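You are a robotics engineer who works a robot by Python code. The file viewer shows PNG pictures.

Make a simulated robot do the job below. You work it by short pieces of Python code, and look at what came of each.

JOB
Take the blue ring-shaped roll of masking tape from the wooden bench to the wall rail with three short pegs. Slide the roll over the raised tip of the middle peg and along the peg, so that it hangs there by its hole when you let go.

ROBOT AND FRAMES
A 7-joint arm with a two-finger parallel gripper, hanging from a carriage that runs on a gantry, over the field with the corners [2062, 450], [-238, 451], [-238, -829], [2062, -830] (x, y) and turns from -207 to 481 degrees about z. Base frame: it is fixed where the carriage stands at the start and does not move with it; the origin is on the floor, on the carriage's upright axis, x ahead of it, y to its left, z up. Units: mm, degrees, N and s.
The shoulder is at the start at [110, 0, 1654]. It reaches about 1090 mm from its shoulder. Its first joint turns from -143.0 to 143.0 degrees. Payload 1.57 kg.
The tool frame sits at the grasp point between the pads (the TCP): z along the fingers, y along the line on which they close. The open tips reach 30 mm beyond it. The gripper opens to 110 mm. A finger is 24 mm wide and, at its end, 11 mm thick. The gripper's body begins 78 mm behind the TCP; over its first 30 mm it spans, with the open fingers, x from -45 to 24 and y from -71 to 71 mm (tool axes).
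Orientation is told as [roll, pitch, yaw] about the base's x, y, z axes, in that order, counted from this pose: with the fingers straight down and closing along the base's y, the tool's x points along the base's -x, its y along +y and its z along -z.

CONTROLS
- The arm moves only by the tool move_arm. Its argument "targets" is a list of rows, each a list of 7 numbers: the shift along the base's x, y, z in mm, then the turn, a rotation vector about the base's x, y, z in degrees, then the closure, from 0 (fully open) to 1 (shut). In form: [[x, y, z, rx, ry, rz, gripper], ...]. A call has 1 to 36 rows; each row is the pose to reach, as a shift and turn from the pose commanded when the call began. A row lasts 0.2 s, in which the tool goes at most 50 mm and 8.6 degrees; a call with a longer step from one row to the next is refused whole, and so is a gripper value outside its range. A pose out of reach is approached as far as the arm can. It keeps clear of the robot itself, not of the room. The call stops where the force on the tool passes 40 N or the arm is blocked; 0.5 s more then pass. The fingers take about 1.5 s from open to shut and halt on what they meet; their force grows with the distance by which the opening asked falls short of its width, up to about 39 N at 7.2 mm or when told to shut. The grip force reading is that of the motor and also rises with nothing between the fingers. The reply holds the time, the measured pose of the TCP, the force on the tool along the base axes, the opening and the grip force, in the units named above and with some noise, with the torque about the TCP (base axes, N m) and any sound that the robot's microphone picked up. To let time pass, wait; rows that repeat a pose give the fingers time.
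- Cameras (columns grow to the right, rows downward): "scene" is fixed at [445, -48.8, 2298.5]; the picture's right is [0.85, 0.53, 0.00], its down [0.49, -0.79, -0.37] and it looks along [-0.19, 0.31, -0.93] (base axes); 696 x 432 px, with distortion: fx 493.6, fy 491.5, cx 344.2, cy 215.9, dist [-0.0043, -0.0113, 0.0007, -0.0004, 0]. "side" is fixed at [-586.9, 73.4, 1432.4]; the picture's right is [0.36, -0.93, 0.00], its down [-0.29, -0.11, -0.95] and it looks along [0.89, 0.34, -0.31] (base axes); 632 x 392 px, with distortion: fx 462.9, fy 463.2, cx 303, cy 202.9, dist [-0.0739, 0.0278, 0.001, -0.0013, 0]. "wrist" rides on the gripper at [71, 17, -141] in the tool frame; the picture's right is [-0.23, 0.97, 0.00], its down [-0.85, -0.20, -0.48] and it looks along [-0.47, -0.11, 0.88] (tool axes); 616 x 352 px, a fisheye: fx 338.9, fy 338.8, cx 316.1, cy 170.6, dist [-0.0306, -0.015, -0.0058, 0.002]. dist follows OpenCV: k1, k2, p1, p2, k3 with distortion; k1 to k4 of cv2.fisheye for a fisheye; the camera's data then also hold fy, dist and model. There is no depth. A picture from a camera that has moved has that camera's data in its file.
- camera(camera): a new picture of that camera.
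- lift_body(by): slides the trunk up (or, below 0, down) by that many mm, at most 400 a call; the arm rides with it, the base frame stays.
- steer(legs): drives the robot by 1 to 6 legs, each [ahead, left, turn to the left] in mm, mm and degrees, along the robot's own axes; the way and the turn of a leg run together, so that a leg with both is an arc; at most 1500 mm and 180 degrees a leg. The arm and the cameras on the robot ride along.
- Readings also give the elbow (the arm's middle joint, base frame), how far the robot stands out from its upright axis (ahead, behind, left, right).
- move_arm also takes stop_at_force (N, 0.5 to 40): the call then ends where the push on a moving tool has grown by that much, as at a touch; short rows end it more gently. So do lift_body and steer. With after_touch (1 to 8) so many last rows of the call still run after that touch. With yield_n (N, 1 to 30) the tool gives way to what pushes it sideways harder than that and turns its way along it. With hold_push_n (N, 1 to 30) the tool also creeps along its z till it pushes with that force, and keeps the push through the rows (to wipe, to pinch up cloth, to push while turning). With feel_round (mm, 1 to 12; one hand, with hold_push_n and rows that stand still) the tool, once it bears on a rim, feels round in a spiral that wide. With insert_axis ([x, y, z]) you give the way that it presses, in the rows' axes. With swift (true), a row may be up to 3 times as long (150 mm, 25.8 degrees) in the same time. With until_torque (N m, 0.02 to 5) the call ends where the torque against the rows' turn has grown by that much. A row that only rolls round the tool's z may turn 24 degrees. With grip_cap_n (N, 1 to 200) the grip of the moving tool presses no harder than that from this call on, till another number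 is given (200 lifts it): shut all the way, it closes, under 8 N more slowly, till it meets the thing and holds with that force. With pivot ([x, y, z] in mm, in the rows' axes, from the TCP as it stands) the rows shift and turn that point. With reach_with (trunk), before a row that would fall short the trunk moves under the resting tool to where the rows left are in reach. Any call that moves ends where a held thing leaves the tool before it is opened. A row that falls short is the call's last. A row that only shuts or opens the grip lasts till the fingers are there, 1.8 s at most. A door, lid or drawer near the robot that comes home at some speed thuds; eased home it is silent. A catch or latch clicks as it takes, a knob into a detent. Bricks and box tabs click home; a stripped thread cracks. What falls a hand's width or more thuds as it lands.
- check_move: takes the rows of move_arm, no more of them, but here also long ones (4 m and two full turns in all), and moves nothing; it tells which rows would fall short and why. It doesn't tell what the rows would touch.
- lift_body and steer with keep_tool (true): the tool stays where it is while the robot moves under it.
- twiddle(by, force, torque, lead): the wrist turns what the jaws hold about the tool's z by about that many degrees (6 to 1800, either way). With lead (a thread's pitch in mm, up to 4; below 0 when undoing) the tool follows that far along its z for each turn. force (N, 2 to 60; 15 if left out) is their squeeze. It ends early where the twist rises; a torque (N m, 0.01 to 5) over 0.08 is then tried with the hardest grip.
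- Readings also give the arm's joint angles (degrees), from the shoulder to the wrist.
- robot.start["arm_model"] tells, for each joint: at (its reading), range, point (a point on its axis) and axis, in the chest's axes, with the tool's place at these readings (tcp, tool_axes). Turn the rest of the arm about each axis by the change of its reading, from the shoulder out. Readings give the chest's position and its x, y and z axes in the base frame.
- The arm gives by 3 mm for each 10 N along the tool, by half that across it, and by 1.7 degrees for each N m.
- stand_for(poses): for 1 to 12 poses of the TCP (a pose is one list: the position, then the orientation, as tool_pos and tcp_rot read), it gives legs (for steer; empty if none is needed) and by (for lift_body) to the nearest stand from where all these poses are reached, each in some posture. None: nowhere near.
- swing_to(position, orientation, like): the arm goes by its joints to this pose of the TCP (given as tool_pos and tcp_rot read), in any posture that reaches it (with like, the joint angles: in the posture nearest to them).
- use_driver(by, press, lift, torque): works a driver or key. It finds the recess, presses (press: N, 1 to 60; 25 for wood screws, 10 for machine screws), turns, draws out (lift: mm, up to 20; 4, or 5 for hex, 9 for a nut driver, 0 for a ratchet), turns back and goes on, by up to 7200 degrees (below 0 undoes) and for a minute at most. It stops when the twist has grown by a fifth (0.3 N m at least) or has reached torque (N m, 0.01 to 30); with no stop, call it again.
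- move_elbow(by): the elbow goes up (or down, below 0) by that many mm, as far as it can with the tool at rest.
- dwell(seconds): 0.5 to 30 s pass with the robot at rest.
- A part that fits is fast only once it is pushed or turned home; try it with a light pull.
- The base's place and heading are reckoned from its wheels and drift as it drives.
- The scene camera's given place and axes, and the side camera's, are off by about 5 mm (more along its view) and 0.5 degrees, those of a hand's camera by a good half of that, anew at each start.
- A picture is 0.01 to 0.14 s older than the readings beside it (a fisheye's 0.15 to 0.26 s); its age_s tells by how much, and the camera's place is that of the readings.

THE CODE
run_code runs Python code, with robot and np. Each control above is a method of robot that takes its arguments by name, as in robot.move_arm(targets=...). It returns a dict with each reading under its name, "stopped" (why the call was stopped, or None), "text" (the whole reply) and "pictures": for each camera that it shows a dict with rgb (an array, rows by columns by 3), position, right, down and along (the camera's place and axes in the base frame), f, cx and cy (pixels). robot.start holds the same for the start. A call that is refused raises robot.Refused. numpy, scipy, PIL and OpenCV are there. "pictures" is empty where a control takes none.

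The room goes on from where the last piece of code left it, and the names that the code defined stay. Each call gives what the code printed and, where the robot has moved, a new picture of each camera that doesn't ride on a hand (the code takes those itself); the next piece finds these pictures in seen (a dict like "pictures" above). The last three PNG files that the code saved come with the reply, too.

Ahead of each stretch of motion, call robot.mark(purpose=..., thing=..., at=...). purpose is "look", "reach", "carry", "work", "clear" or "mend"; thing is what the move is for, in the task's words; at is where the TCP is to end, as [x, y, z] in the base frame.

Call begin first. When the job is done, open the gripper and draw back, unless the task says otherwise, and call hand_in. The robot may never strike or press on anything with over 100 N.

Request:
begin()

```text
The code runs in /workdir/runs/start0.
clock: 0.0
tool_pos: [343.9, 276.8, 999.7]
tcp_rot: [0.0, -0.1, 0.1]
wrist_force: [-0.6, -0.3, -0.4]
moment: [0.0, 0.0, -0.01]
width: 110.2
grip_force: 0.0
joint angles: [-46.2, 1.6, -26.1, 32.1, -61.5, -38.8, 13.0]
elbow: [135.7, 231.5, 1240.1]
trunk travel left (down, up): [-507.0, 88.0]
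robot x, y, heading: [-2.8, 1.0, 0.1]
stands out: [404.0, 140.0, 348.0, 107.0]
chest position: [-0.2, 0.6, 1569.3]
chest axes: [[1.0, 0.0, 0.0], [0.0, 1.0, 0.0], [0.0, 0.0, 1.0]]
at 0 s; pictures: scene, side
```

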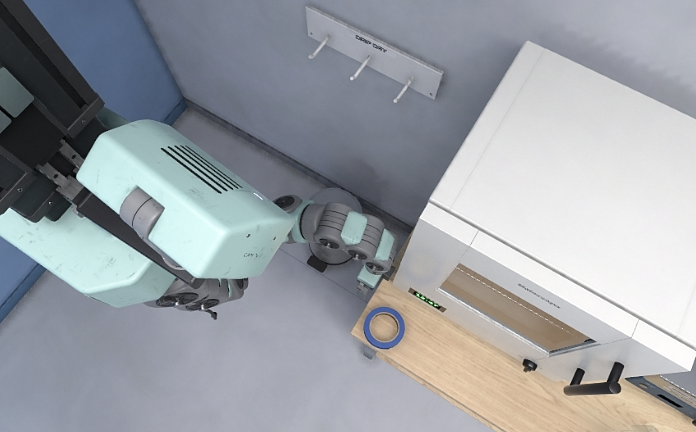

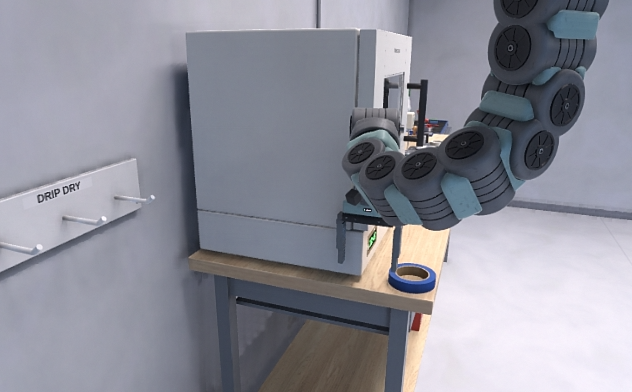

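```python
import cv2, json
from PIL import Image
s=robot.start
for k,v in s.items():
    if k!='pictures': print(k, v)
for k,p in s['pictures'].items():
    print(k,{a:b for a,b in p.items() if a!='rgb'})
w=robot.camera(camera='wrist')
print({a:b for a,b in w['pictures']['wrist'].items() if a!='rgb'})
def up(rgb,box,f,name):
    x0,y0,x1,y1=box
    Image.fromarray(np.asarray(rgb).astype(np.uint8)[y0:y1,x0:x1]).resize((int((x1-x0)*f),int((y1-y0)*f)),Image.BICUBIC).save(name)
up(s['pictures']['scene']['rgb'],(0,0,696,432),2,'a.png')
up(s['pictures']['side']['rgb'],(0,0,632,392),2,'b.png')
up(w['pictures']['wrist']['rgb'],(0,0,616,352),2,'c.png')
```

```text
stopped None
text clock: 0.0
tool_pos: [343.9, 276.8, 999.7]
tcp_rot: [0.0, -0.1, 0.1]
wrist_force: [-0.6, -0.3, -0.4]
moment: [0.0, 0.0, -0.01]
width: 110.2
grip_force: 0.0
joint angles: [-46.2, 1.6, -26.1, 32.1, -61.5, -38.8, 13.0]
elbow: [135.7, 231.5, 1240.1]
trunk travel left (down, up): [-507.0, 88.0]
robot x, y, heading: [-2.8, 1.0, 0.1]
stands out: [404.0, 140.0, 348.0, 107.0]
chest position: [-0.2, 0.6, 1569.3]
chest axes: [[1.0, 0.0, 0.0], [0.0, 1.0, 0.0], [0.0, 0.0, 1.0]]
clock 0.0
tool_pos [343.9, 276.8, 999.7]
tcp_rot [0.0, -0.1, 0.1]
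wrist_force [-0.6, -0.3, -0.4]
moment [0.0, 0.0, -0.01]
width 110.2
grip_force 0.0
joint angles [-46.2, 1.6, -26.1, 32.1, -61.5, -38.8, 13.0]
elbow [135.7, 231.5, 1240.1]
trunk travel left (down, up) [-507.0, 88.0]
robot x, y, heading [-2.8, 1.0, 0.1]
stands out [404.0, 140.0, 348.0, 107.0]
chest position [-0.2, 0.6, 1569.3]
chest axes [[1.0, 0.0, 0.0], [0.0, 1.0, 0.0], [0.0, 0.0, 1.0]]
arm_model {'at': [-46.2, 1.62, -26.06, 32.07, -61.47, -38.82, 13.03], 'range': [[-141.0, 141.0], [-24.0, 37.0], [-36.0, 36.0], [-17.0, 37.0], [-164.0, 164.0], [-39.0, 39.0], [-172.0, 172.0]], 'point': [[110.0, 0.0, 85.0], [113.8, 4.0, -130.2], [100.4, 31.4, -253.4], [133.8, 227.7, -326.7], [190.6, 241.0, -297.7], [343.9, 276.6, -336.0], [343.9, 276.6, -396.0]], 'axis': [[0.0, 0.0, -1.0], [2.1653, -2.0764, 0.0], [-1.3793, -1.4383, -0.1698], [1.9583, -1.5067, -3.1456], [0.8719, 0.2029, 0.4457], [0.6794, -2.922, 0.0007], [0.0002, -0.0002, -1.0]], 'slides': [False, False, False, False, False, False, False], 'tcp': [343.9, 276.5, -569.0], 'tool_axes': [[-1.0, -0.001, -0.0002], [-0.001, 1.0, -0.0002], [0.0002, -0.0002, -1.0]]}
scene {'position': array([ 445. ,  -48.8, 2298.5]), 'right': array([0.8492, 0.5281, 0.    ]), 'down': array([ 0.4908, -0.7893, -0.3688]), 'along': array([-0.1948,  0.3132, -0.9295]), 'f': 493.6, 'cx': 344.2, 'cy': 215.9, 'fy': 491.5, 'dist': array([-0.0043, -0.0113,  0.0007, -0.0004,  0.    ]), 'model': 'radial', 'age_s': 0.048}
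wrist {'position': array([ 271.6,  293.3, 1141.8]), 'right': array([ 2.258e-01,  9.742e-01, -7.000e-04]), 'down': array([ 0.8558, -0.1979,  0.4778]), 'along': array([ 0.4654, -0.1085, -0.8785]), 'f': 338.9, 'cx': 316.1, 'cy': 170.6, 'fy': 338.8, 'dist': array([-0.0306, -0.015 , -0.0058,  0.002 ]), 'model': 'fisheye', 'age_s': 0.17}
side {'position': array([-586.9,   73.4, 1432.4]), 'right': array([ 0.3587, -0.9334,  0.    ]), 'down': array([-0.2895, -0.1112, -0.9507]), 'along': array([ 0.8874,  0.341 , -0.3101]), 'f': 462.9, 'cx': 303.0, 'cy': 202.9, 'fy': 463.2, 'dist': array([-0.0739,  0.0278,  0.001 , -0.0013,  0.    ]), 'model': 'radial', 'age_s': 0.044}
{'position': array([ 271.6,  293.3, 1141.8]), 'right': array([ 2.258e-01,  9.742e-01, -7.000e-04]), 'down': array([ 0.8558, -0.1979,  0.4778]), 'along': array([ 0.4654, -0.1085, -0.8785]), 'f': 338.9, 'cx': 316.1, 'cy': 170.6, 'fy': 338.8, 'dist': array([-0.0306, -0.015 , -0.0058,  0.002 ]), 'model': 'fisheye', 'age_s': 0.17}
at 0 s; pictures: a.png, b.png, c.png
```

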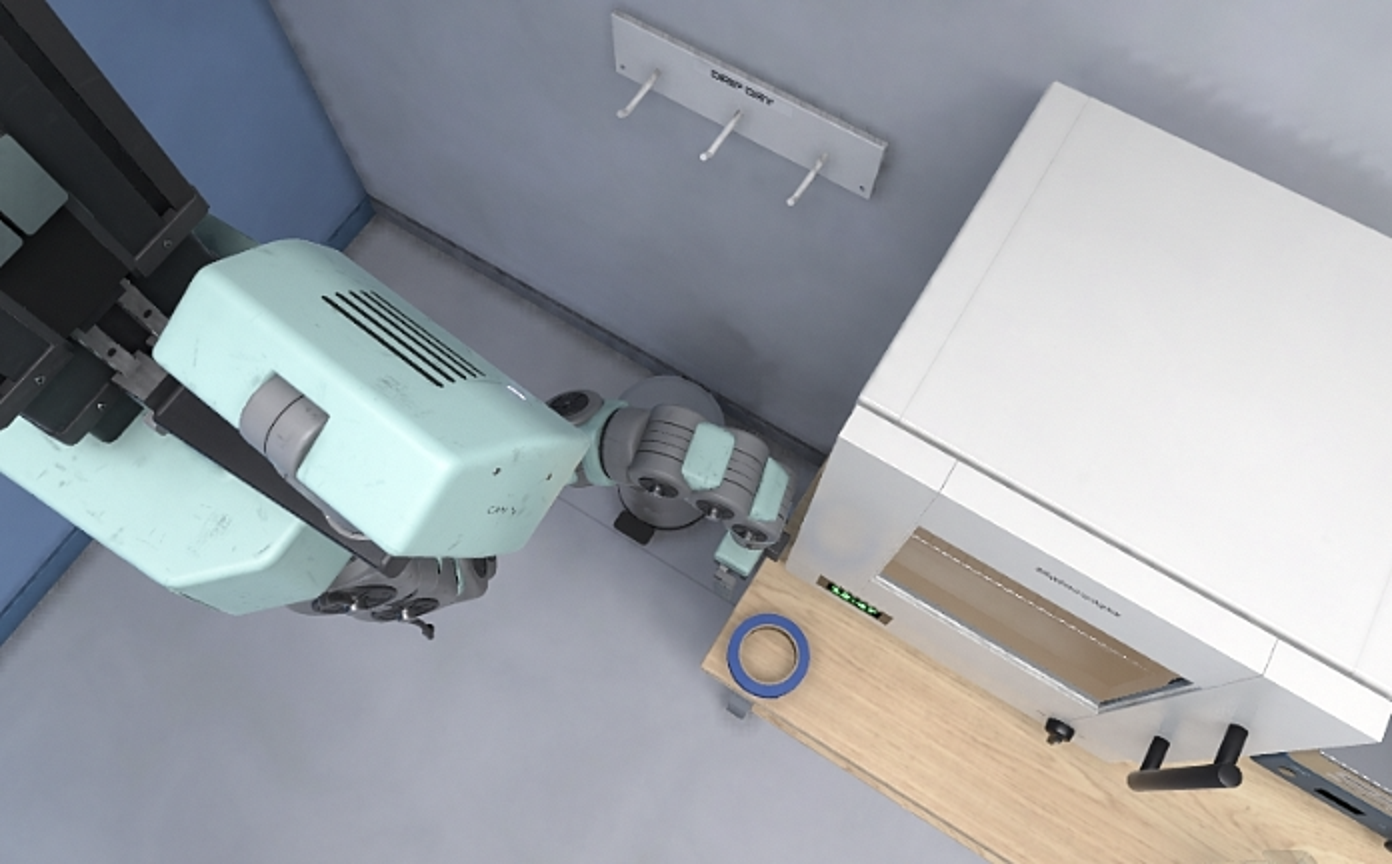

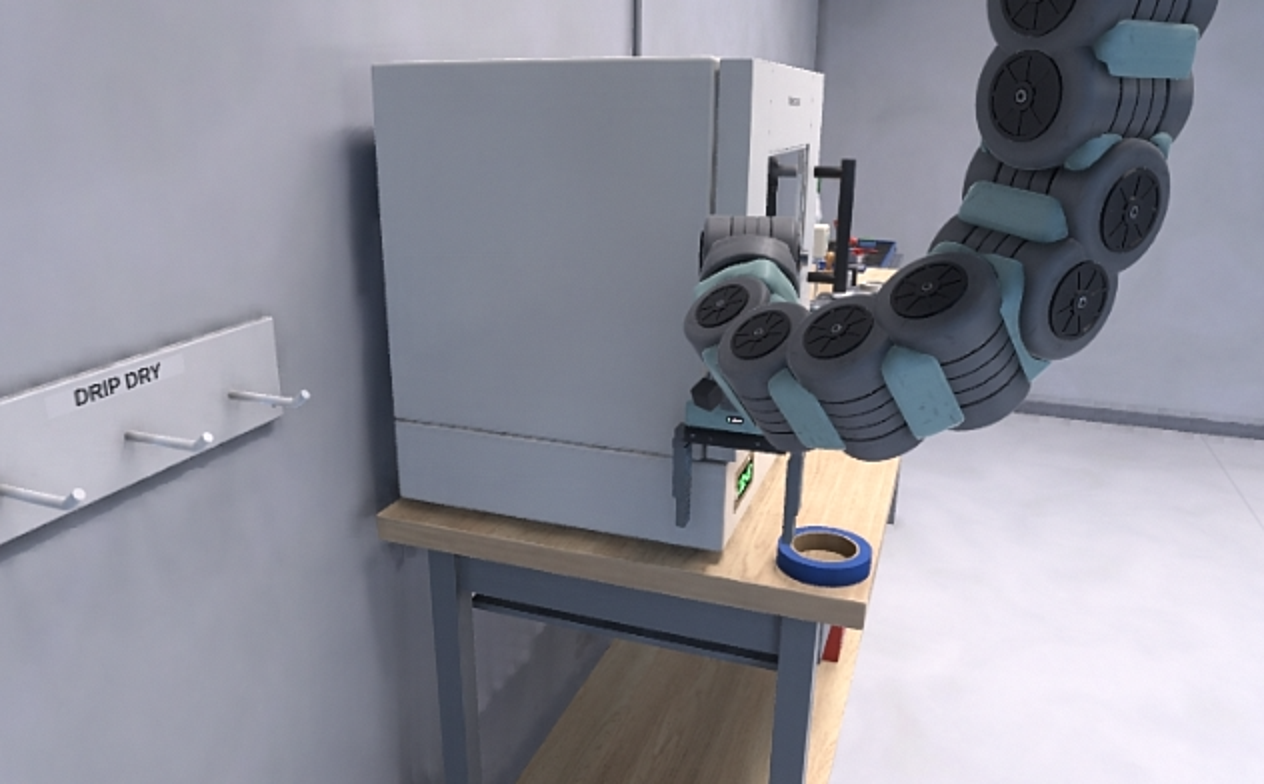

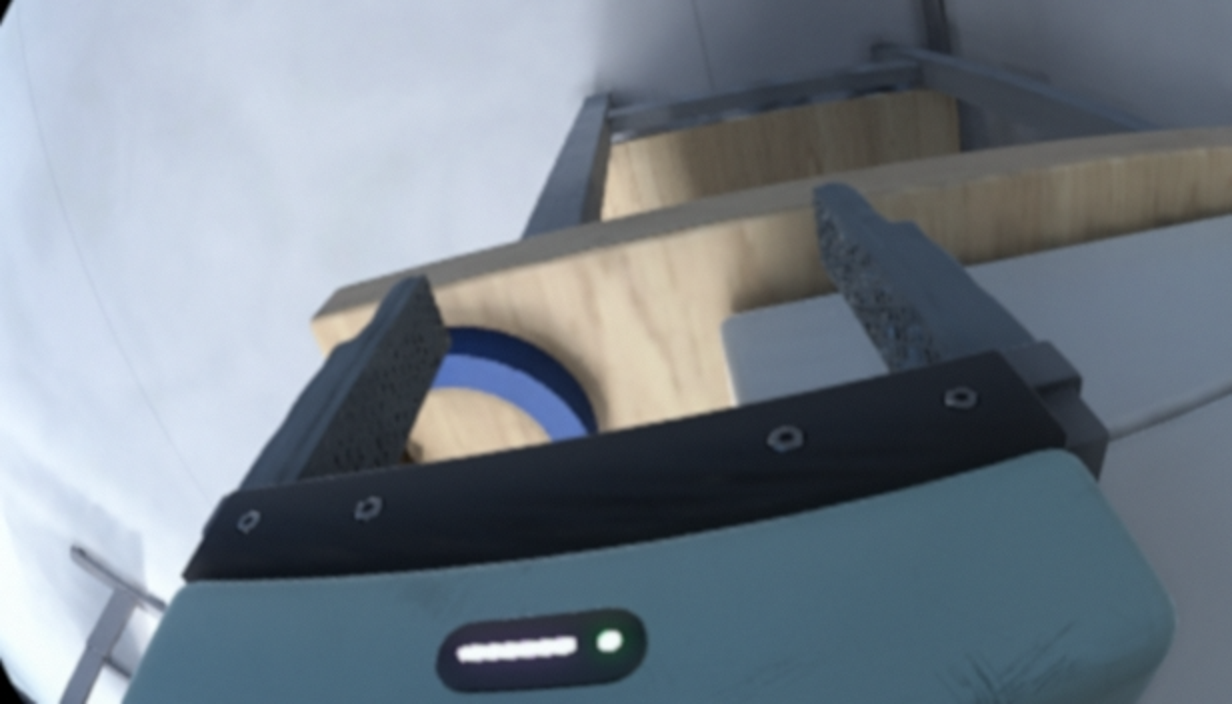

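```python
def K(p): return np.array([[p['f'],0,p['cx']],[0,p.get('fy',p['f']),p['cy']],[0,0,1.]])
def Rm(p): return np.array([p['right'],p['down'],p['along']],float)
def ray(p,uv):
    pt=np.array(uv,float).reshape(-1,1,2)
    if p['model']=='fisheye': n=cv2.fisheye.undistortPoints(pt,K(p),np.array(p['dist'],float))
    else: n=cv2.undistortPoints(pt,K(p),np.array(p['dist'],float))
    n=n.reshape(-1,2); d=np.c_[n,np.ones(len(n))]@Rm(p)
    d/=np.linalg.norm(d,axis=1)[:,None]
    return d if len(d)>1 else d[0]
def proj(p,X):
    X=np.array(X,float).reshape(-1,3)
    c=(X-p['position'])@np.linalg.inv(Rm(p))
    if p['model']=='fisheye': uv,_=cv2.fisheye.projectPoints(c.reshape(-1,1,3),np.zeros(3),np.zeros(3),K(p),np.array(p['dist'],float))
    else: uv,_=cv2.projectPoints(c.reshape(-1,1,3),np.zeros(3),np.zeros(3),K(p),np.array(p['dist'],float))
    uv=uv.reshape(-1,2)
    return uv if len(uv)>1 else uv[0]
def tri(obs):
    A=np.zeros((3,3));b=np.zeros(3)
    for p,uv in obs:
        d=ray(p,uv);M=np.eye(3)-np.outer(d,d);A+=M;b+=M@p['position']
    X=np.linalg.solve(A,b)
    return X.round(1),[np.round(proj(p,X)-uv,2) for p,uv in obs]
def onpl(p,uv,ax,val):
    d=ray(p,uv);o=np.array(p['position'])
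    return o+d*(val-o[ax])/d[ax]
def stack(cam,n=8):
    ps=[robot.camera(camera=cam)['pictures'][cam] for i in range(n)]
    p=dict(ps[-1]);p['rgb']=np.mean([q['rgb'].astype(float) for q in ps],0)
    return p
from PIL import ImageDraw
def zoom(p,box,f,name,pts=None,step=10,gain=1):
    x0,y0,x1,y1=box
    im=Image.fromarray(np.clip(np.asarray(p['rgb']).astype(float)*gain,0,255).astype(np.uint8)[y0:y1,x0:x1]).resize((int((x1-x0)*f),int((y1-y0)*f)),Image.BICUBIC)
    d=ImageDraw.Draw(im)
    for x in range((x0//step+1)*step,x1,step):
        X=(x-x0+.5)*f;d.line([X,0,X,8],fill=(255,0,0));d.text((X+2,8),str(x),fill=(255,0,0))
    for y in range((y0//step+1)*step,y1,step):
        Y=(y-y0+.5)*f;d.line([0,Y,8,Y],fill=(255,0,0));d.text((10,Y-5),str(y),fill=(255,0,0))
    if pts is not None:
        for u,v in np.array(pts).reshape(-1,2):
            X=(u-x0+.5)*f;Y=(v-y0+.5)*f;d.ellipse([X-1.5,Y-1.5,X+1.5,Y+1.5],fill=(255,0,0))
    im.save(name)
SC=stack('scene',4);SD=stack('side',4);W0=w['pictures']['wrist']
print(robot.camera(camera='wrist')['text'])
zoom(SC,(295,0,455,115),8,'a.png')
zoom(SD,(0,150,170,280),7,'b.png')
zoom(SD,(370,245,450,320),12,'c.png')
```

```text
taken
at 0 s; pictures: a.png, b.png, c.png
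```

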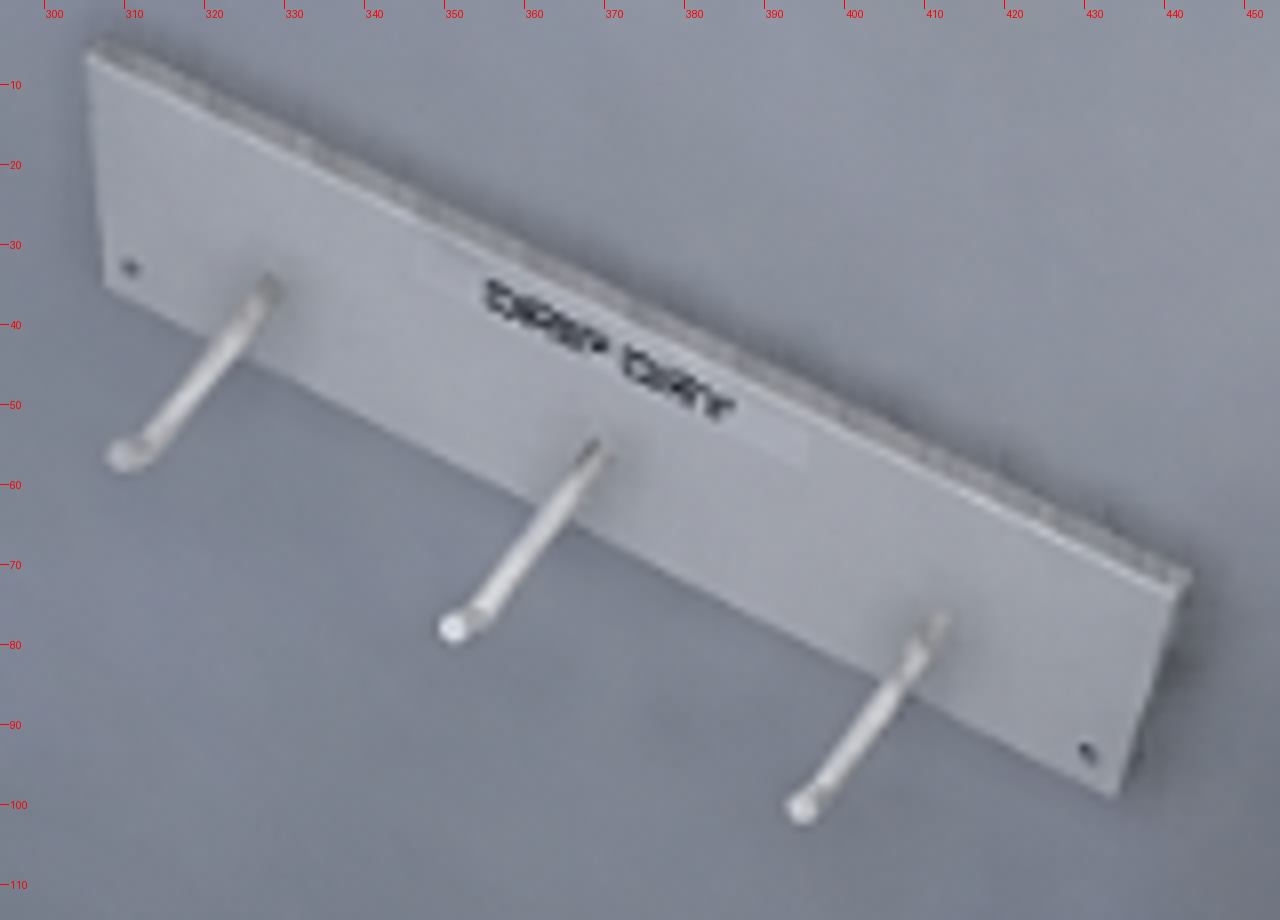

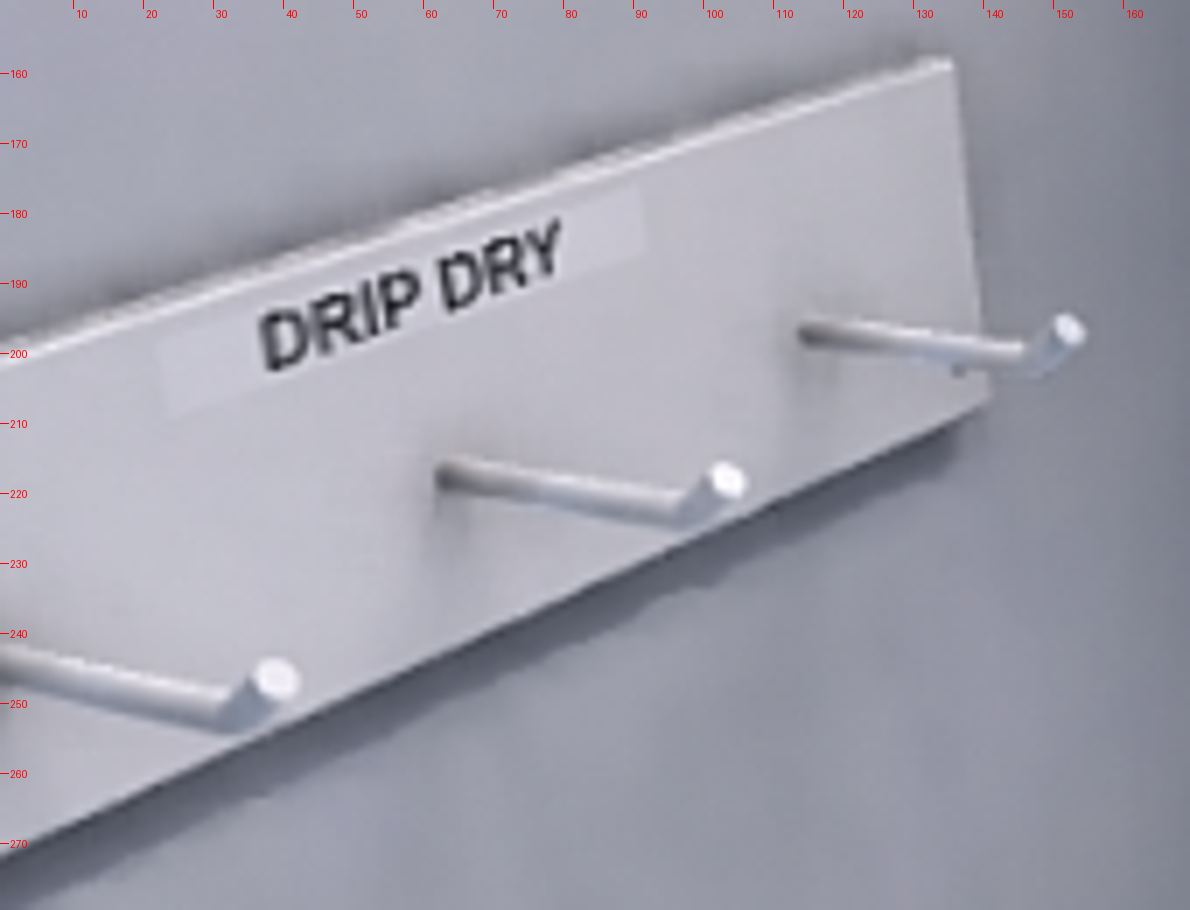

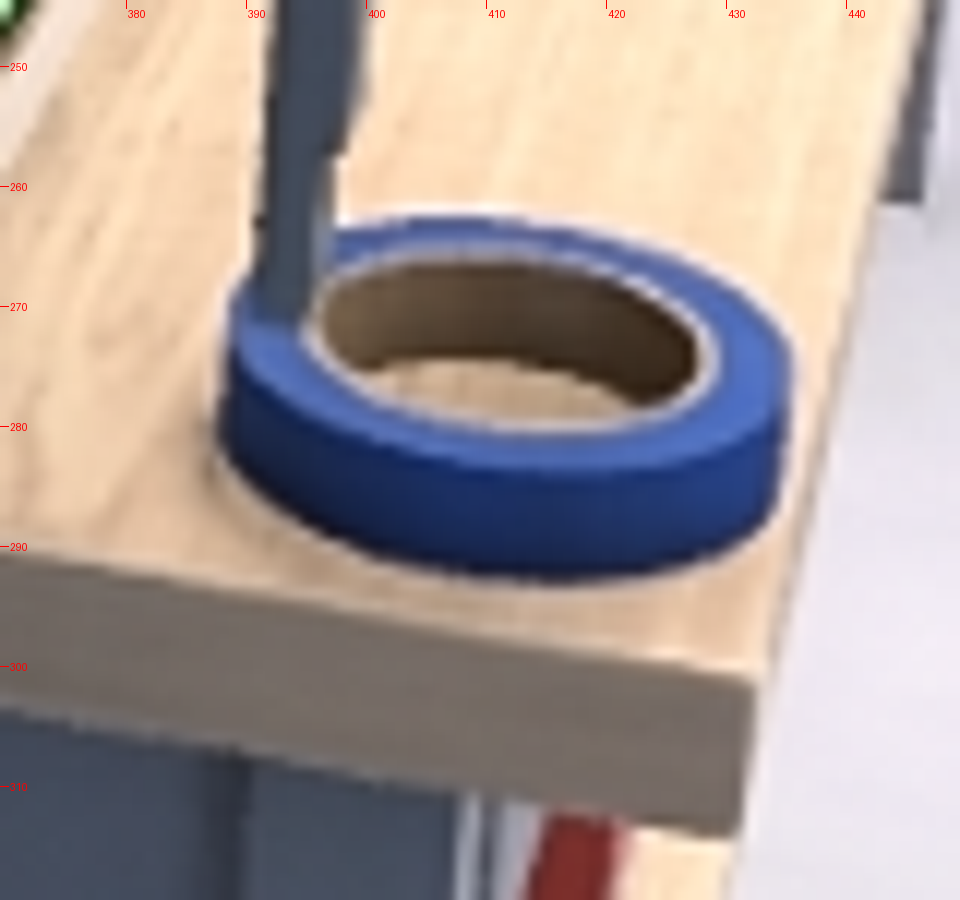

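```python
def z2(box,f,X,Y): return (box[0]+X/f-.5, box[1]+Y/f-.5)
bs=(295,0);bd=(0,150)
pairs={'tipM':((453,628),(727,480)),'tipR':((802,808),(1070,329)),'tipL':((123,456),(276,679)),
'baseM':((595,452),(447,474)),'baseR':((936,626),(810,331)),'bendM':((482,614),(682,511)),'bendR':((820,797),(1032,358)),'bendL':((148,452),(228,714)),
'TR':((1174,597),(953,66)),'BR':((1116,798),(992,398)),'screw':((1088,752),(959,370))}
OBS={}
for k,(a,b) in pairs.items():
    OBS[k]=(z2(bs,8,*a),z2(bd,7,*b))
    print(k,tri([(SC,OBS[k][0]),(SD,OBS[k][1])]))
zoom(SC,(335,255,435,370),9,'a.png')
zoom(W0,(130,70,450,260),4,'b.png',step=20)
zoom(SD,(325,190,445,320),8,'c.png')
```

```text
tipM (array([   6. ,  693.8, 1155. ]), [array([-0.03,  2.83]), array([-3.85, -2.23])])
tipR (array([ 145.8,  694.2, 1154.4]), [array([-0.19,  2.53]), array([-2.93, -1.71])])
tipL (array([-131.9,  694.5, 1155.1]), [array([0.21, 3.12]), array([-5.16, -2.85])])
baseM (array([   5.1,  793.9, 1144. ]), [array([0.08, 2.81]), array([-3.77, -2.2 ])])
baseR (array([ 145.2,  793.7, 1143. ]), [array([-0.09,  2.44]), array([-2.79, -1.67])])
bendM (array([   7. ,  712. , 1143.5]), [array([-0.02,  2.76]), array([-3.76, -2.16])])
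bendR (array([ 145.8,  709. , 1143.5]), [array([-0.17,  2.36]), array([-2.74, -1.59])])
bendL (array([-132.4,  710.1, 1143.4]), [array([0.18, 2.53]), array([-4.2 , -2.29])])
TR (array([ 224.7,  796.9, 1209.4]), [array([-0.13,  2.74]), array([-2.76, -1.76])])
BR (array([ 224.6,  795.9, 1096.2]), [array([-0.22,  2.46]), array([-2.66, -1.54])])
screw (array([ 210.1,  796.5, 1110.9]), [array([-0.22,  2.82]), array([-3.07, -1.8 ])])
at 0 s; pictures: a.png, b.png, c.png
```

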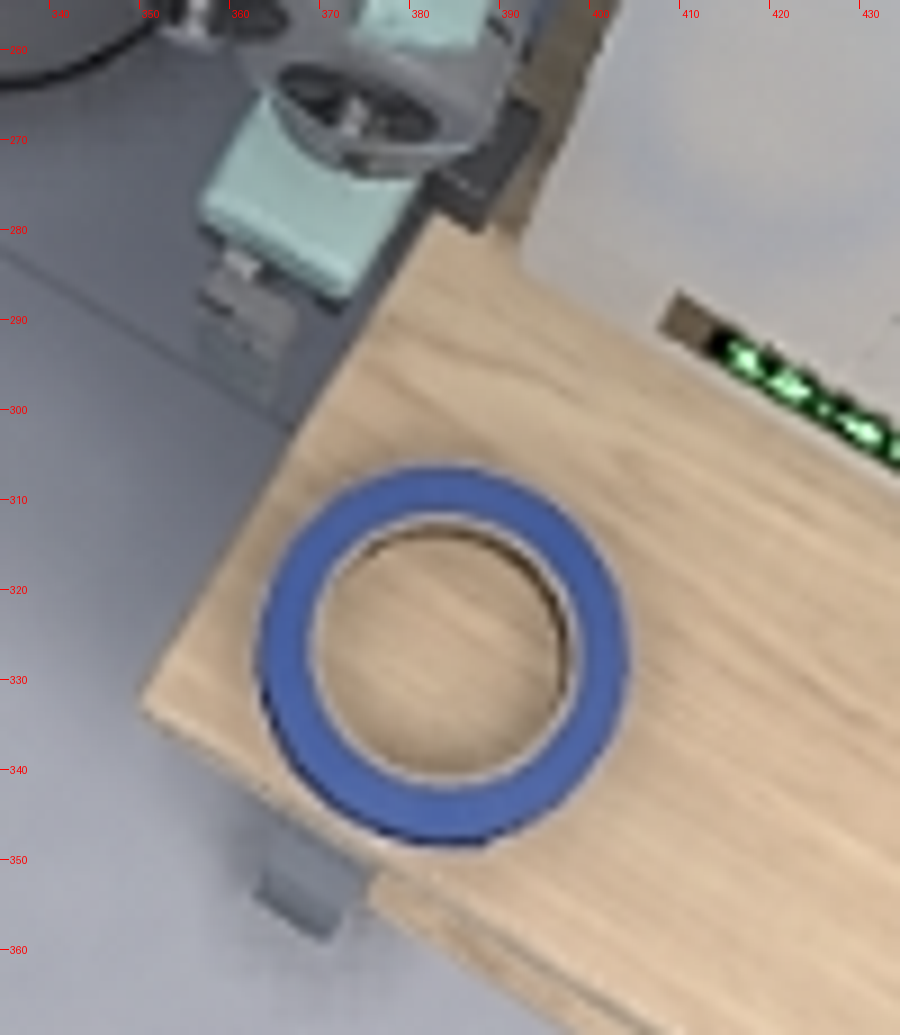

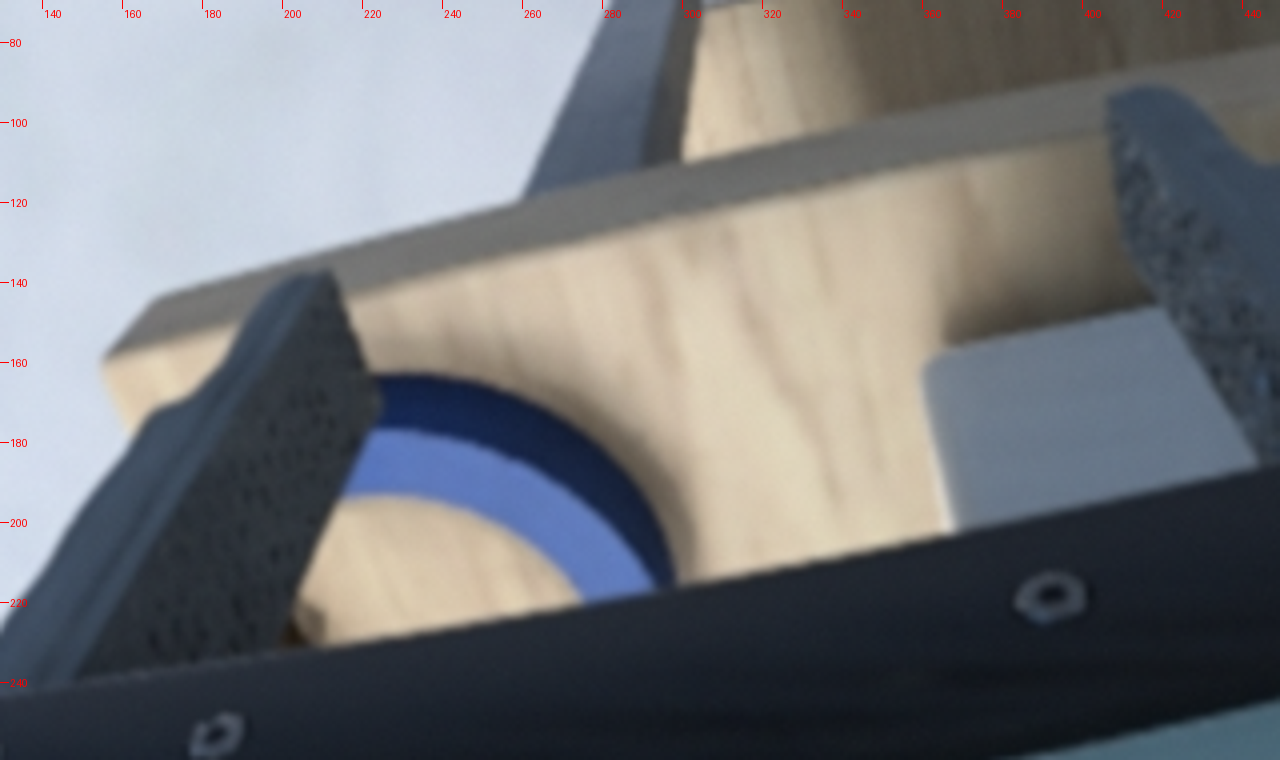

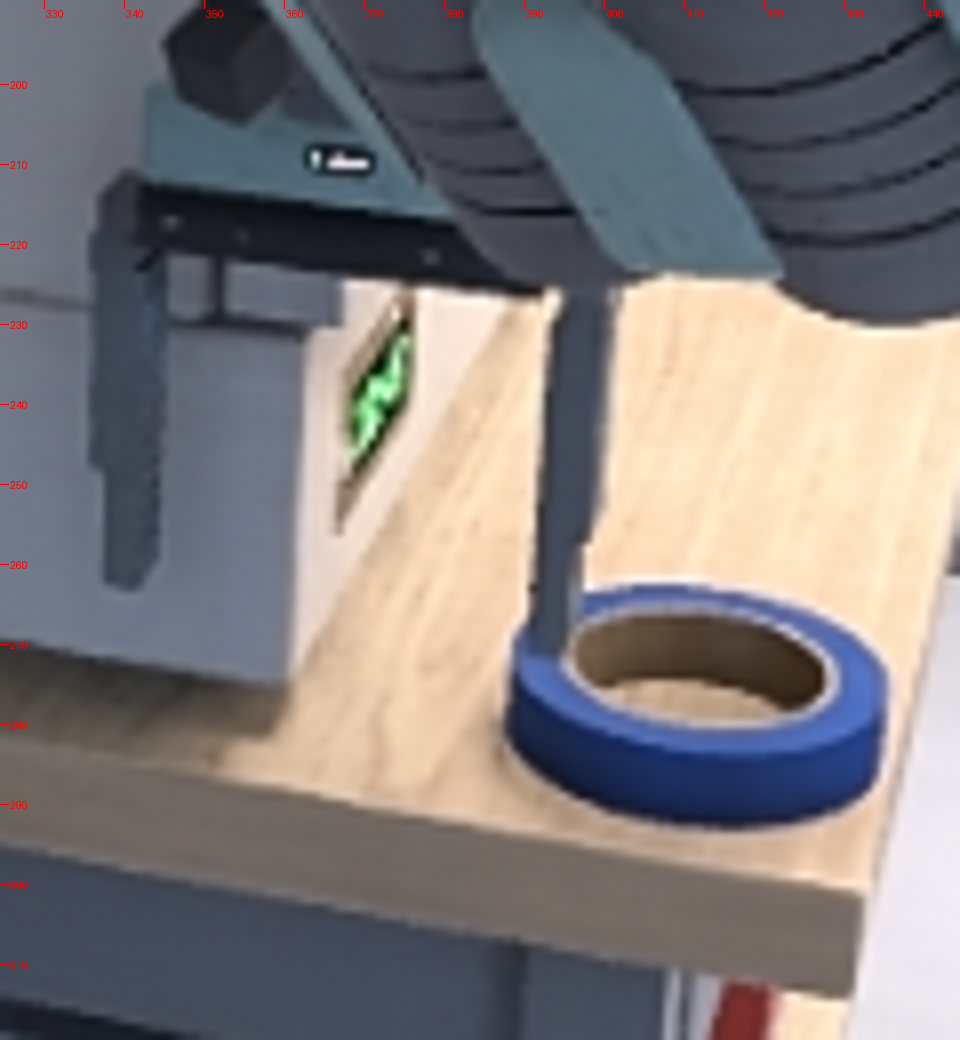

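```python
sc=lambda X,Y:z2((335,255),9,X,Y)
sd=lambda X,Y:z2((370,245),12,X,Y)
sd8=lambda X,Y:z2((325,190),8,X,Y)
wr=lambda X,Y:z2((130,70),4,X,Y)
print('corner',tri([(SC,sc(138,706)),(SD,sd(757,682))]),tri([(SC,sc(138,706)),(SD,sd(757,682)),(W0,wr(102,362))]))
print('corner low',tri([(SD,sd(740,838)),(W0,wr(157,298))]))
print('roll top c',tri([(SC,sc(443,650)),(SD,sd(511,339))]))
print('oven corner low',tri([(SC,sc(520,262)),(SD,sd8(292,682)),(W0,wr(922,358))]))
print('oven top front-left',tri([(SC,(419.5,218)),(SD,(376,29))]))
print('oven top back-left',tri([(SC,(528,41)),(SD,(186,33))]))
T=np.array(s['tool_pos'])
for sy in (1,-1):
    for dx in (-12,12):
      for dy in (55,66):
        P=T+[dx,sy*dy,-30]
        print(sy,dx,dy,proj(SD,P).round(1),proj(SC,P).round(1),proj(W0,P).round(1))
zt=tri([(SC,sc(443,650)),(SD,sd(511,339))])[0][2]
for a in [(256,655),(630,655),(443,465),(443,842),(310,650),(578,650),(443,512),(443,787)]:
    print(onpl(SC,sc(*a),2,zt).round(1))
```

```text
corner (array([352. , 128.8, 912. ]), [array([-0.27,  0.44]), array([-0.63, -0.18])]) (array([354. , 130.6, 908.6]), [array([0.7 , 0.44]), array([-1.51,  0.57]), array([-4.1 ,  0.36])])
corner low (array([357. , 130. , 873.6]), [array([-1.1,  0.7]), array([-2.07,  2.27])])
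roll top c (array([423.4, 187.4, 938.5]), [array([-0.4 ,  0.72]), array([-0.92, -0.28])])
oven corner low (array([382.1, 301.8, 932.8]), [array([-1.34,  1.57]), array([-1.26, -0.36]), array([4.06, 1.54])])
oven top front-left (array([ 390.1,  291.9, 1481. ]), [array([-0.32,  1.05]), array([-0.88, -0.4 ])])
oven top back-left (array([ 393.8,  753.3, 1483.6]), [array([-0.14,  2.85]), array([-1.95, -1.58])])
1 -12 55 [342. 267.] [381.8 263.8] [410.8  99.9]
1 -12 66 [337.3 266.3] [383.8 260.6] [429.7  96.5]
1 12 55 [344.9 262.7] [389.3 268.2] [415.6 139.5]
1 12 66 [340.4 262. ] [391.3 265. ] [433.5 135.9]
-1 -12 55 [390.2 274.8] [361.4 296.9] [218.1 141.8]
-1 -12 66 [395.2 275.6] [359.3 300.3] [201.4 146. ]
-1 12 55 [392.2 270.2] [369.  301.5] [231.7 177.4]
-1 12 66 [397.1 271. ] [366.9 304.9] [215.5 180.9]
[376.1 158.5 938.5]
[472.1 218.2 938.5]
[395.  238.4 938.5]
[451.9 140.7 938.5]
[389.2 168.4 938.5]
[458.  211.2 938.5]
[402.3 225.8 938.5]
[443.8 154.5 938.5]
at 0 s; pictures: none, as the robot has not moved
```

```python
from scipy.spatial.transform import Rotation as Rot
T0=np.array(s['tool_pos'])
def row(P,rv=(0,0,0),g=0.5,ref=T0): return [*map(float,np.array(P)-ref),*map(float,rv),g]
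r=robot.check_move(targets=[row([423,140,1000]),row([423,140,943]),row([423,140,1010]),row([300,150,1030],(15,0,0)),row([150,300,1060],(50,0,0)),row([20,520,1100],(90,0,0)),row([6,620,1100],(90,0,0)),row([6,735,1100],(90,0,0)),row([6,735,1062],(90,0,0))])
print(r['text'])
r=robot.stand_for(poses=[[423,140,1000,0,0,0],[423,140,943,0,0,0]]);print(r['text'])
r=robot.stand_for(poses=[[6,620,1100,90,0,0],[6,735,1100,90,0,0],[6,735,1062,90,0,0],[6,600,1062,90,0,0]]);print(r['text'])
r=robot.stand_for(poses=[[423,140,1000,0,0,0],[423,140,943,0,0,0],[6,620,1100,90,0,0],[6,735,1100,90,0,0],[6,735,1062,90,0,0],[6,600,1062,90,0,0]]);print(r['text'])
```

```text
would fall short: row 4, 5, 6, 7, 8, 9 (row 4: joint 3, 4 at its end (1 is at the shoulder); short by 83.0 mm and 10.0 degrees; another posture of the arm reaches the last pose; with reach_with the robot looks for a place from which the rows are in reach)
legs: []
by: 0.0
legs: []
by: -200.0
legs: []
by: -100.0
at 0 s; pictures: scene, side
```

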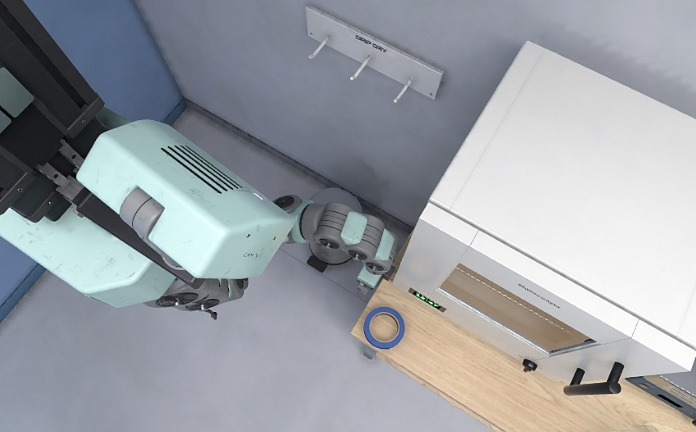

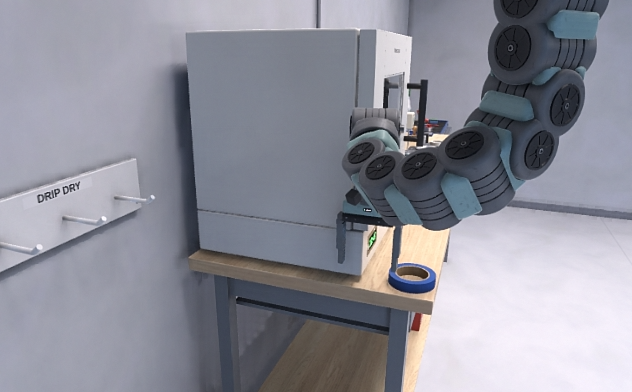

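```python
from scipy.optimize import least_squares
am=s['arm_model'];q0=np.array(am['at']);RNG=np.array(am['range']);PT=np.array(am['point']);AX=np.array(am['axis'])
def rot(a,deg):
    a=np.array(a,float);t=np.radians(deg);Kx=np.array([[0,-a[2],a[1]],[a[2],0,-a[0]],[-a[1],a[0],0]])
    return np.eye(3)+np.sin(t)*Kx+(1-np.cos(t))*Kx@Kx
def fk(q,L,full=False,a4=(0,-1,0),a6=(0,-1,0)):
    p=np.array([110,0,85.]);R=rot((0,0,-1),q[0]);dn=np.array([0,0,-1.]);pts=[p];last=[p];ax=[dn]
    def go(l):
        nonlocal p
        p=p+R@dn*l;pts.append(p)
    go(L[0])
    for i in range(3):
        if i: go(L[1])
        R=R@rot((0,-1,0),q[1])
    last.append(p);ax.append(R@[0,-1,0])
    go(L[2])
    for i in range(2):
        if i: go(L[3])
        R=R@rot((-1,0,0),q[2])
    last.append(p);ax.append(R@[-1,0,0])
    go(L[4])
    for i in range(4):
        if i: go(L[5])
        R=R@rot(a4,q[3])
    last.append(p);ax.append(R@a4)
    go(L[6]);R=R@rot((0,0,-1),q[4]);last.append(p);ax.append(R@dn)
    go(L[7])
    for i in range(3):
        if i: go(L[8])
        R=R@rot(a6,q[5])
    last.append(p);ax.append(R@a6)
    go(L[9]);R=R@rot((0,0,-1),q[6]);last.append(p);ax.append(R@dn)
    go(L[10])
    if full: return p,R,np.array(pts),np.array(last),np.array(ax)
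    return p,R
L0=np.array([85,65,65,65,65,65,65,60,60,60,173.])
def resL(L):
    p,R,pts,last,ax=fk(q0,L,True)
    return np.r_[(last-PT).ravel(),p-am['tcp'],0.01*(L-L0)]
o=least_squares(resL,L0);LL=o.x;print(LL.round(2),np.abs(o.fun).max())
p,R,pts,last,ax=fk(q0,LL,True)
print((ax-AX/np.linalg.norm(AX,axis=1)[:,None]).round(3));print(R.round(3));print((pts+[0,0,1569]).round(0))
```

```text
[ 84.89  65.22  65.09  65.21  65.06  65.17  65.15  59.16  65.12  60.
 173.  ] 0.0511743628780188
[[ 0.  0.  0.]
 [-0. -0.  0.]
 [-0. -0.  0.]
 [-0. -0. -0.]
 [ 0. -0. -0.]
 [-0. -0. -0.]
 [-0. -0. -0.]]
[[ 1.    -0.001  0.   ]
 [ 0.001  1.     0.   ]
 [-0.    -0.     1.   ]]
[[1.100e+02 0.000e+00 1.654e+03]
 [1.100e+02 0.000e+00 1.569e+03]
 [1.110e+02 1.000e+00 1.504e+03]
 [1.140e+02 4.000e+00 1.439e+03]
 [1.180e+02 8.000e+00 1.374e+03]
 [1.000e+02 3.100e+01 1.316e+03]
 [6.600e+01 6.900e+01 1.276e+03]
 [6.000e+01 1.260e+02 1.245e+03]
 [8.500e+01 1.850e+02 1.232e+03]
 [1.340e+02 2.280e+02 1.242e+03]
 [1.910e+02 2.410e+02 1.271e+03]
 [2.420e+02 2.530e+02 1.298e+03]
 [3.040e+02 2.670e+02 1.284e+03]
 [3.440e+02 2.770e+02 1.233e+03]
 [3.440e+02 2.770e+02 1.173e+03]
 [3.440e+02 2.770e+02 1.000e+03]]
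at 0 s; pictures: none, as the robot has not moved
```

```python
import time
CH=np.array([0,0,1569.])
def ik(P,Rt,qi,ch=CH,wreg=0.0,qref=None,margin=0):
    def f(q):
        p,R=fk(q,LL)
        e=np.r_[p+ch-P,Rot.from_matrix(R@Rt.T).as_rotvec()*300]
        if wreg: e=np.r_[e,wreg*(q-(qi if qref is None else qref))*MULT]
        return e
    lo=RNG[:,0]+margin;hi=RNG[:,1]-margin
    o=least_squares(f,np.clip(qi,lo+1e-3,hi-1e-3),bounds=(lo,hi),max_nfev=40)
    return o.x,np.linalg.norm(o.fun[:6])
MULT=np.array([1,3,2,4,1,3,1.])
rs=np.random.RandomState(0)
def sols(P,Rt,ch=CH,n=25):
    out=[]
    for i in range(n):
        q,e=ik(np.array(P,float),Rt,rs.uniform(RNG[:,0],RNG[:,1]),ch)
        if e<0.5: out.append(q)
    return np.array(sorted(out,key=lambda q:(q[5]>0,q[0]))).round(0)
np.set_printoptions(suppress=True,linewidth=160)
t=time.time()
RX=rot((1,0,0),90)
print('grasp');print(sols([423,140,943],np.eye(3)))
for dz in (0,-100,-200):
    for P in ([6,620,1100],[6,735,1075]):
        print(dz,P);print(sols(P,RX,CH+[0,0,dz],14))
print(time.time()-t)
```

```text
grasp
[[ -42.   -2.   36.   29.   71.  -31.   66.]
 [ -40.   -1.   34.   29.   68.  -32.   64.]
 [ -29.   -1.   20.   31.   44.  -38.   53.]
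 [ -27.   -1.   17.   32.   39.  -39.   49.]
 [ -20.   -1.  -19.   31.  -42.  -38.   -3.]
 [ -11.   -1.  -31.   30.  -63.  -33.  -14.]
 [  -7.   -2.  -35.   29.  -70.  -31.  -17.]
 [ -42.   -2.   36.   29. -109.   31. -114.]]
0 [6, 620, 1100]
[[ -93.    1.   -9.   20. -154.   -3. -135.]
 [ -73.   -1.  -21.   19.  108.   -5.  -62.]
 [ -56.   -4.  -28.   18.   82.   -9.  -56.]
 [ -55.   -4.  -28.   17.   81.  -10.  -56.]
 [ -45.   -7.  -31.   17.   69.  -12.  -57.]
 [ -56.   -4.  -28.   18.  -98.    9.  124.]
 [ 131.    6.   30.  -17.   74.   11.  123.]]
0 [6, 735, 1075]
[[ -91.    9.   -7.   10. -163.   -8. -117.]
 [  24.  -12.  -23.    1.   49.  -13.  -90.]
 [  30.   -9.  -21.   -3.   63.  -11. -106.]
 [  56.  -24.  -12.   15.   12.  -25.  -86.]]
-100 [6, 620, 1100]
[[ -83.   -1.  -25.   25.   28.   -5.   11.]
 [ -86.   -1.  -23.   25. -158.    5. -158.]
 [ -78.   -2.  -30.   25. -142.    6.  172.]
 [ -78.   -2.  -30.   25. -142.    6.  172.]
 [ -70.   -4.  -36.   24. -137.    9.  154.]]
-100 [6, 735, 1075]
[[-47.   2. -32.  11. 107.  -5. -83.]
 [-77.   6. -18.  16.   3.   1.  53.]
 [-74.   6. -19.  16. -21.   1.  75.]
 [-34.  -0. -35.   9. -84.   6.  95.]
 [ 23.  -3. -31. -12. -47.  11.  24.]
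 [ 55.  -6. -15. -17. -61.   8.  -0.]]
-200 [6, 620, 1100]
[[ -98.    1.  -22.   31.  163.   10. -119.]]
-200 [6, 735, 1075]
[[ -91.    7.  -12.   22.  -28.   -7.   93.]
 [ -67.    4.  -31.   19.   -3.   -4.   33.]
 [-135.    5.   29.   20.  158.   13.  -15.]]
8.694640159606934
at 0 s; pictures: none, as the robot has not moved
```

```python
zoom(SD,(335,100,495,240),7,'a.png',gain=2)
zoom(SD,(480,0,610,180),6,'b.png',gain=2)
zoom(SC,(265,185,405,305),8,'c.png',gain=1.5)
print(robot.check_move(targets=[row([344,190,1000])]))
```

```text
{'stopped': None, 'text': 'every row is in reach', 'every row is in reach': '', 'pictures': {}}
at 0 s; pictures: scene, side, a.png, b.png, c.png
```

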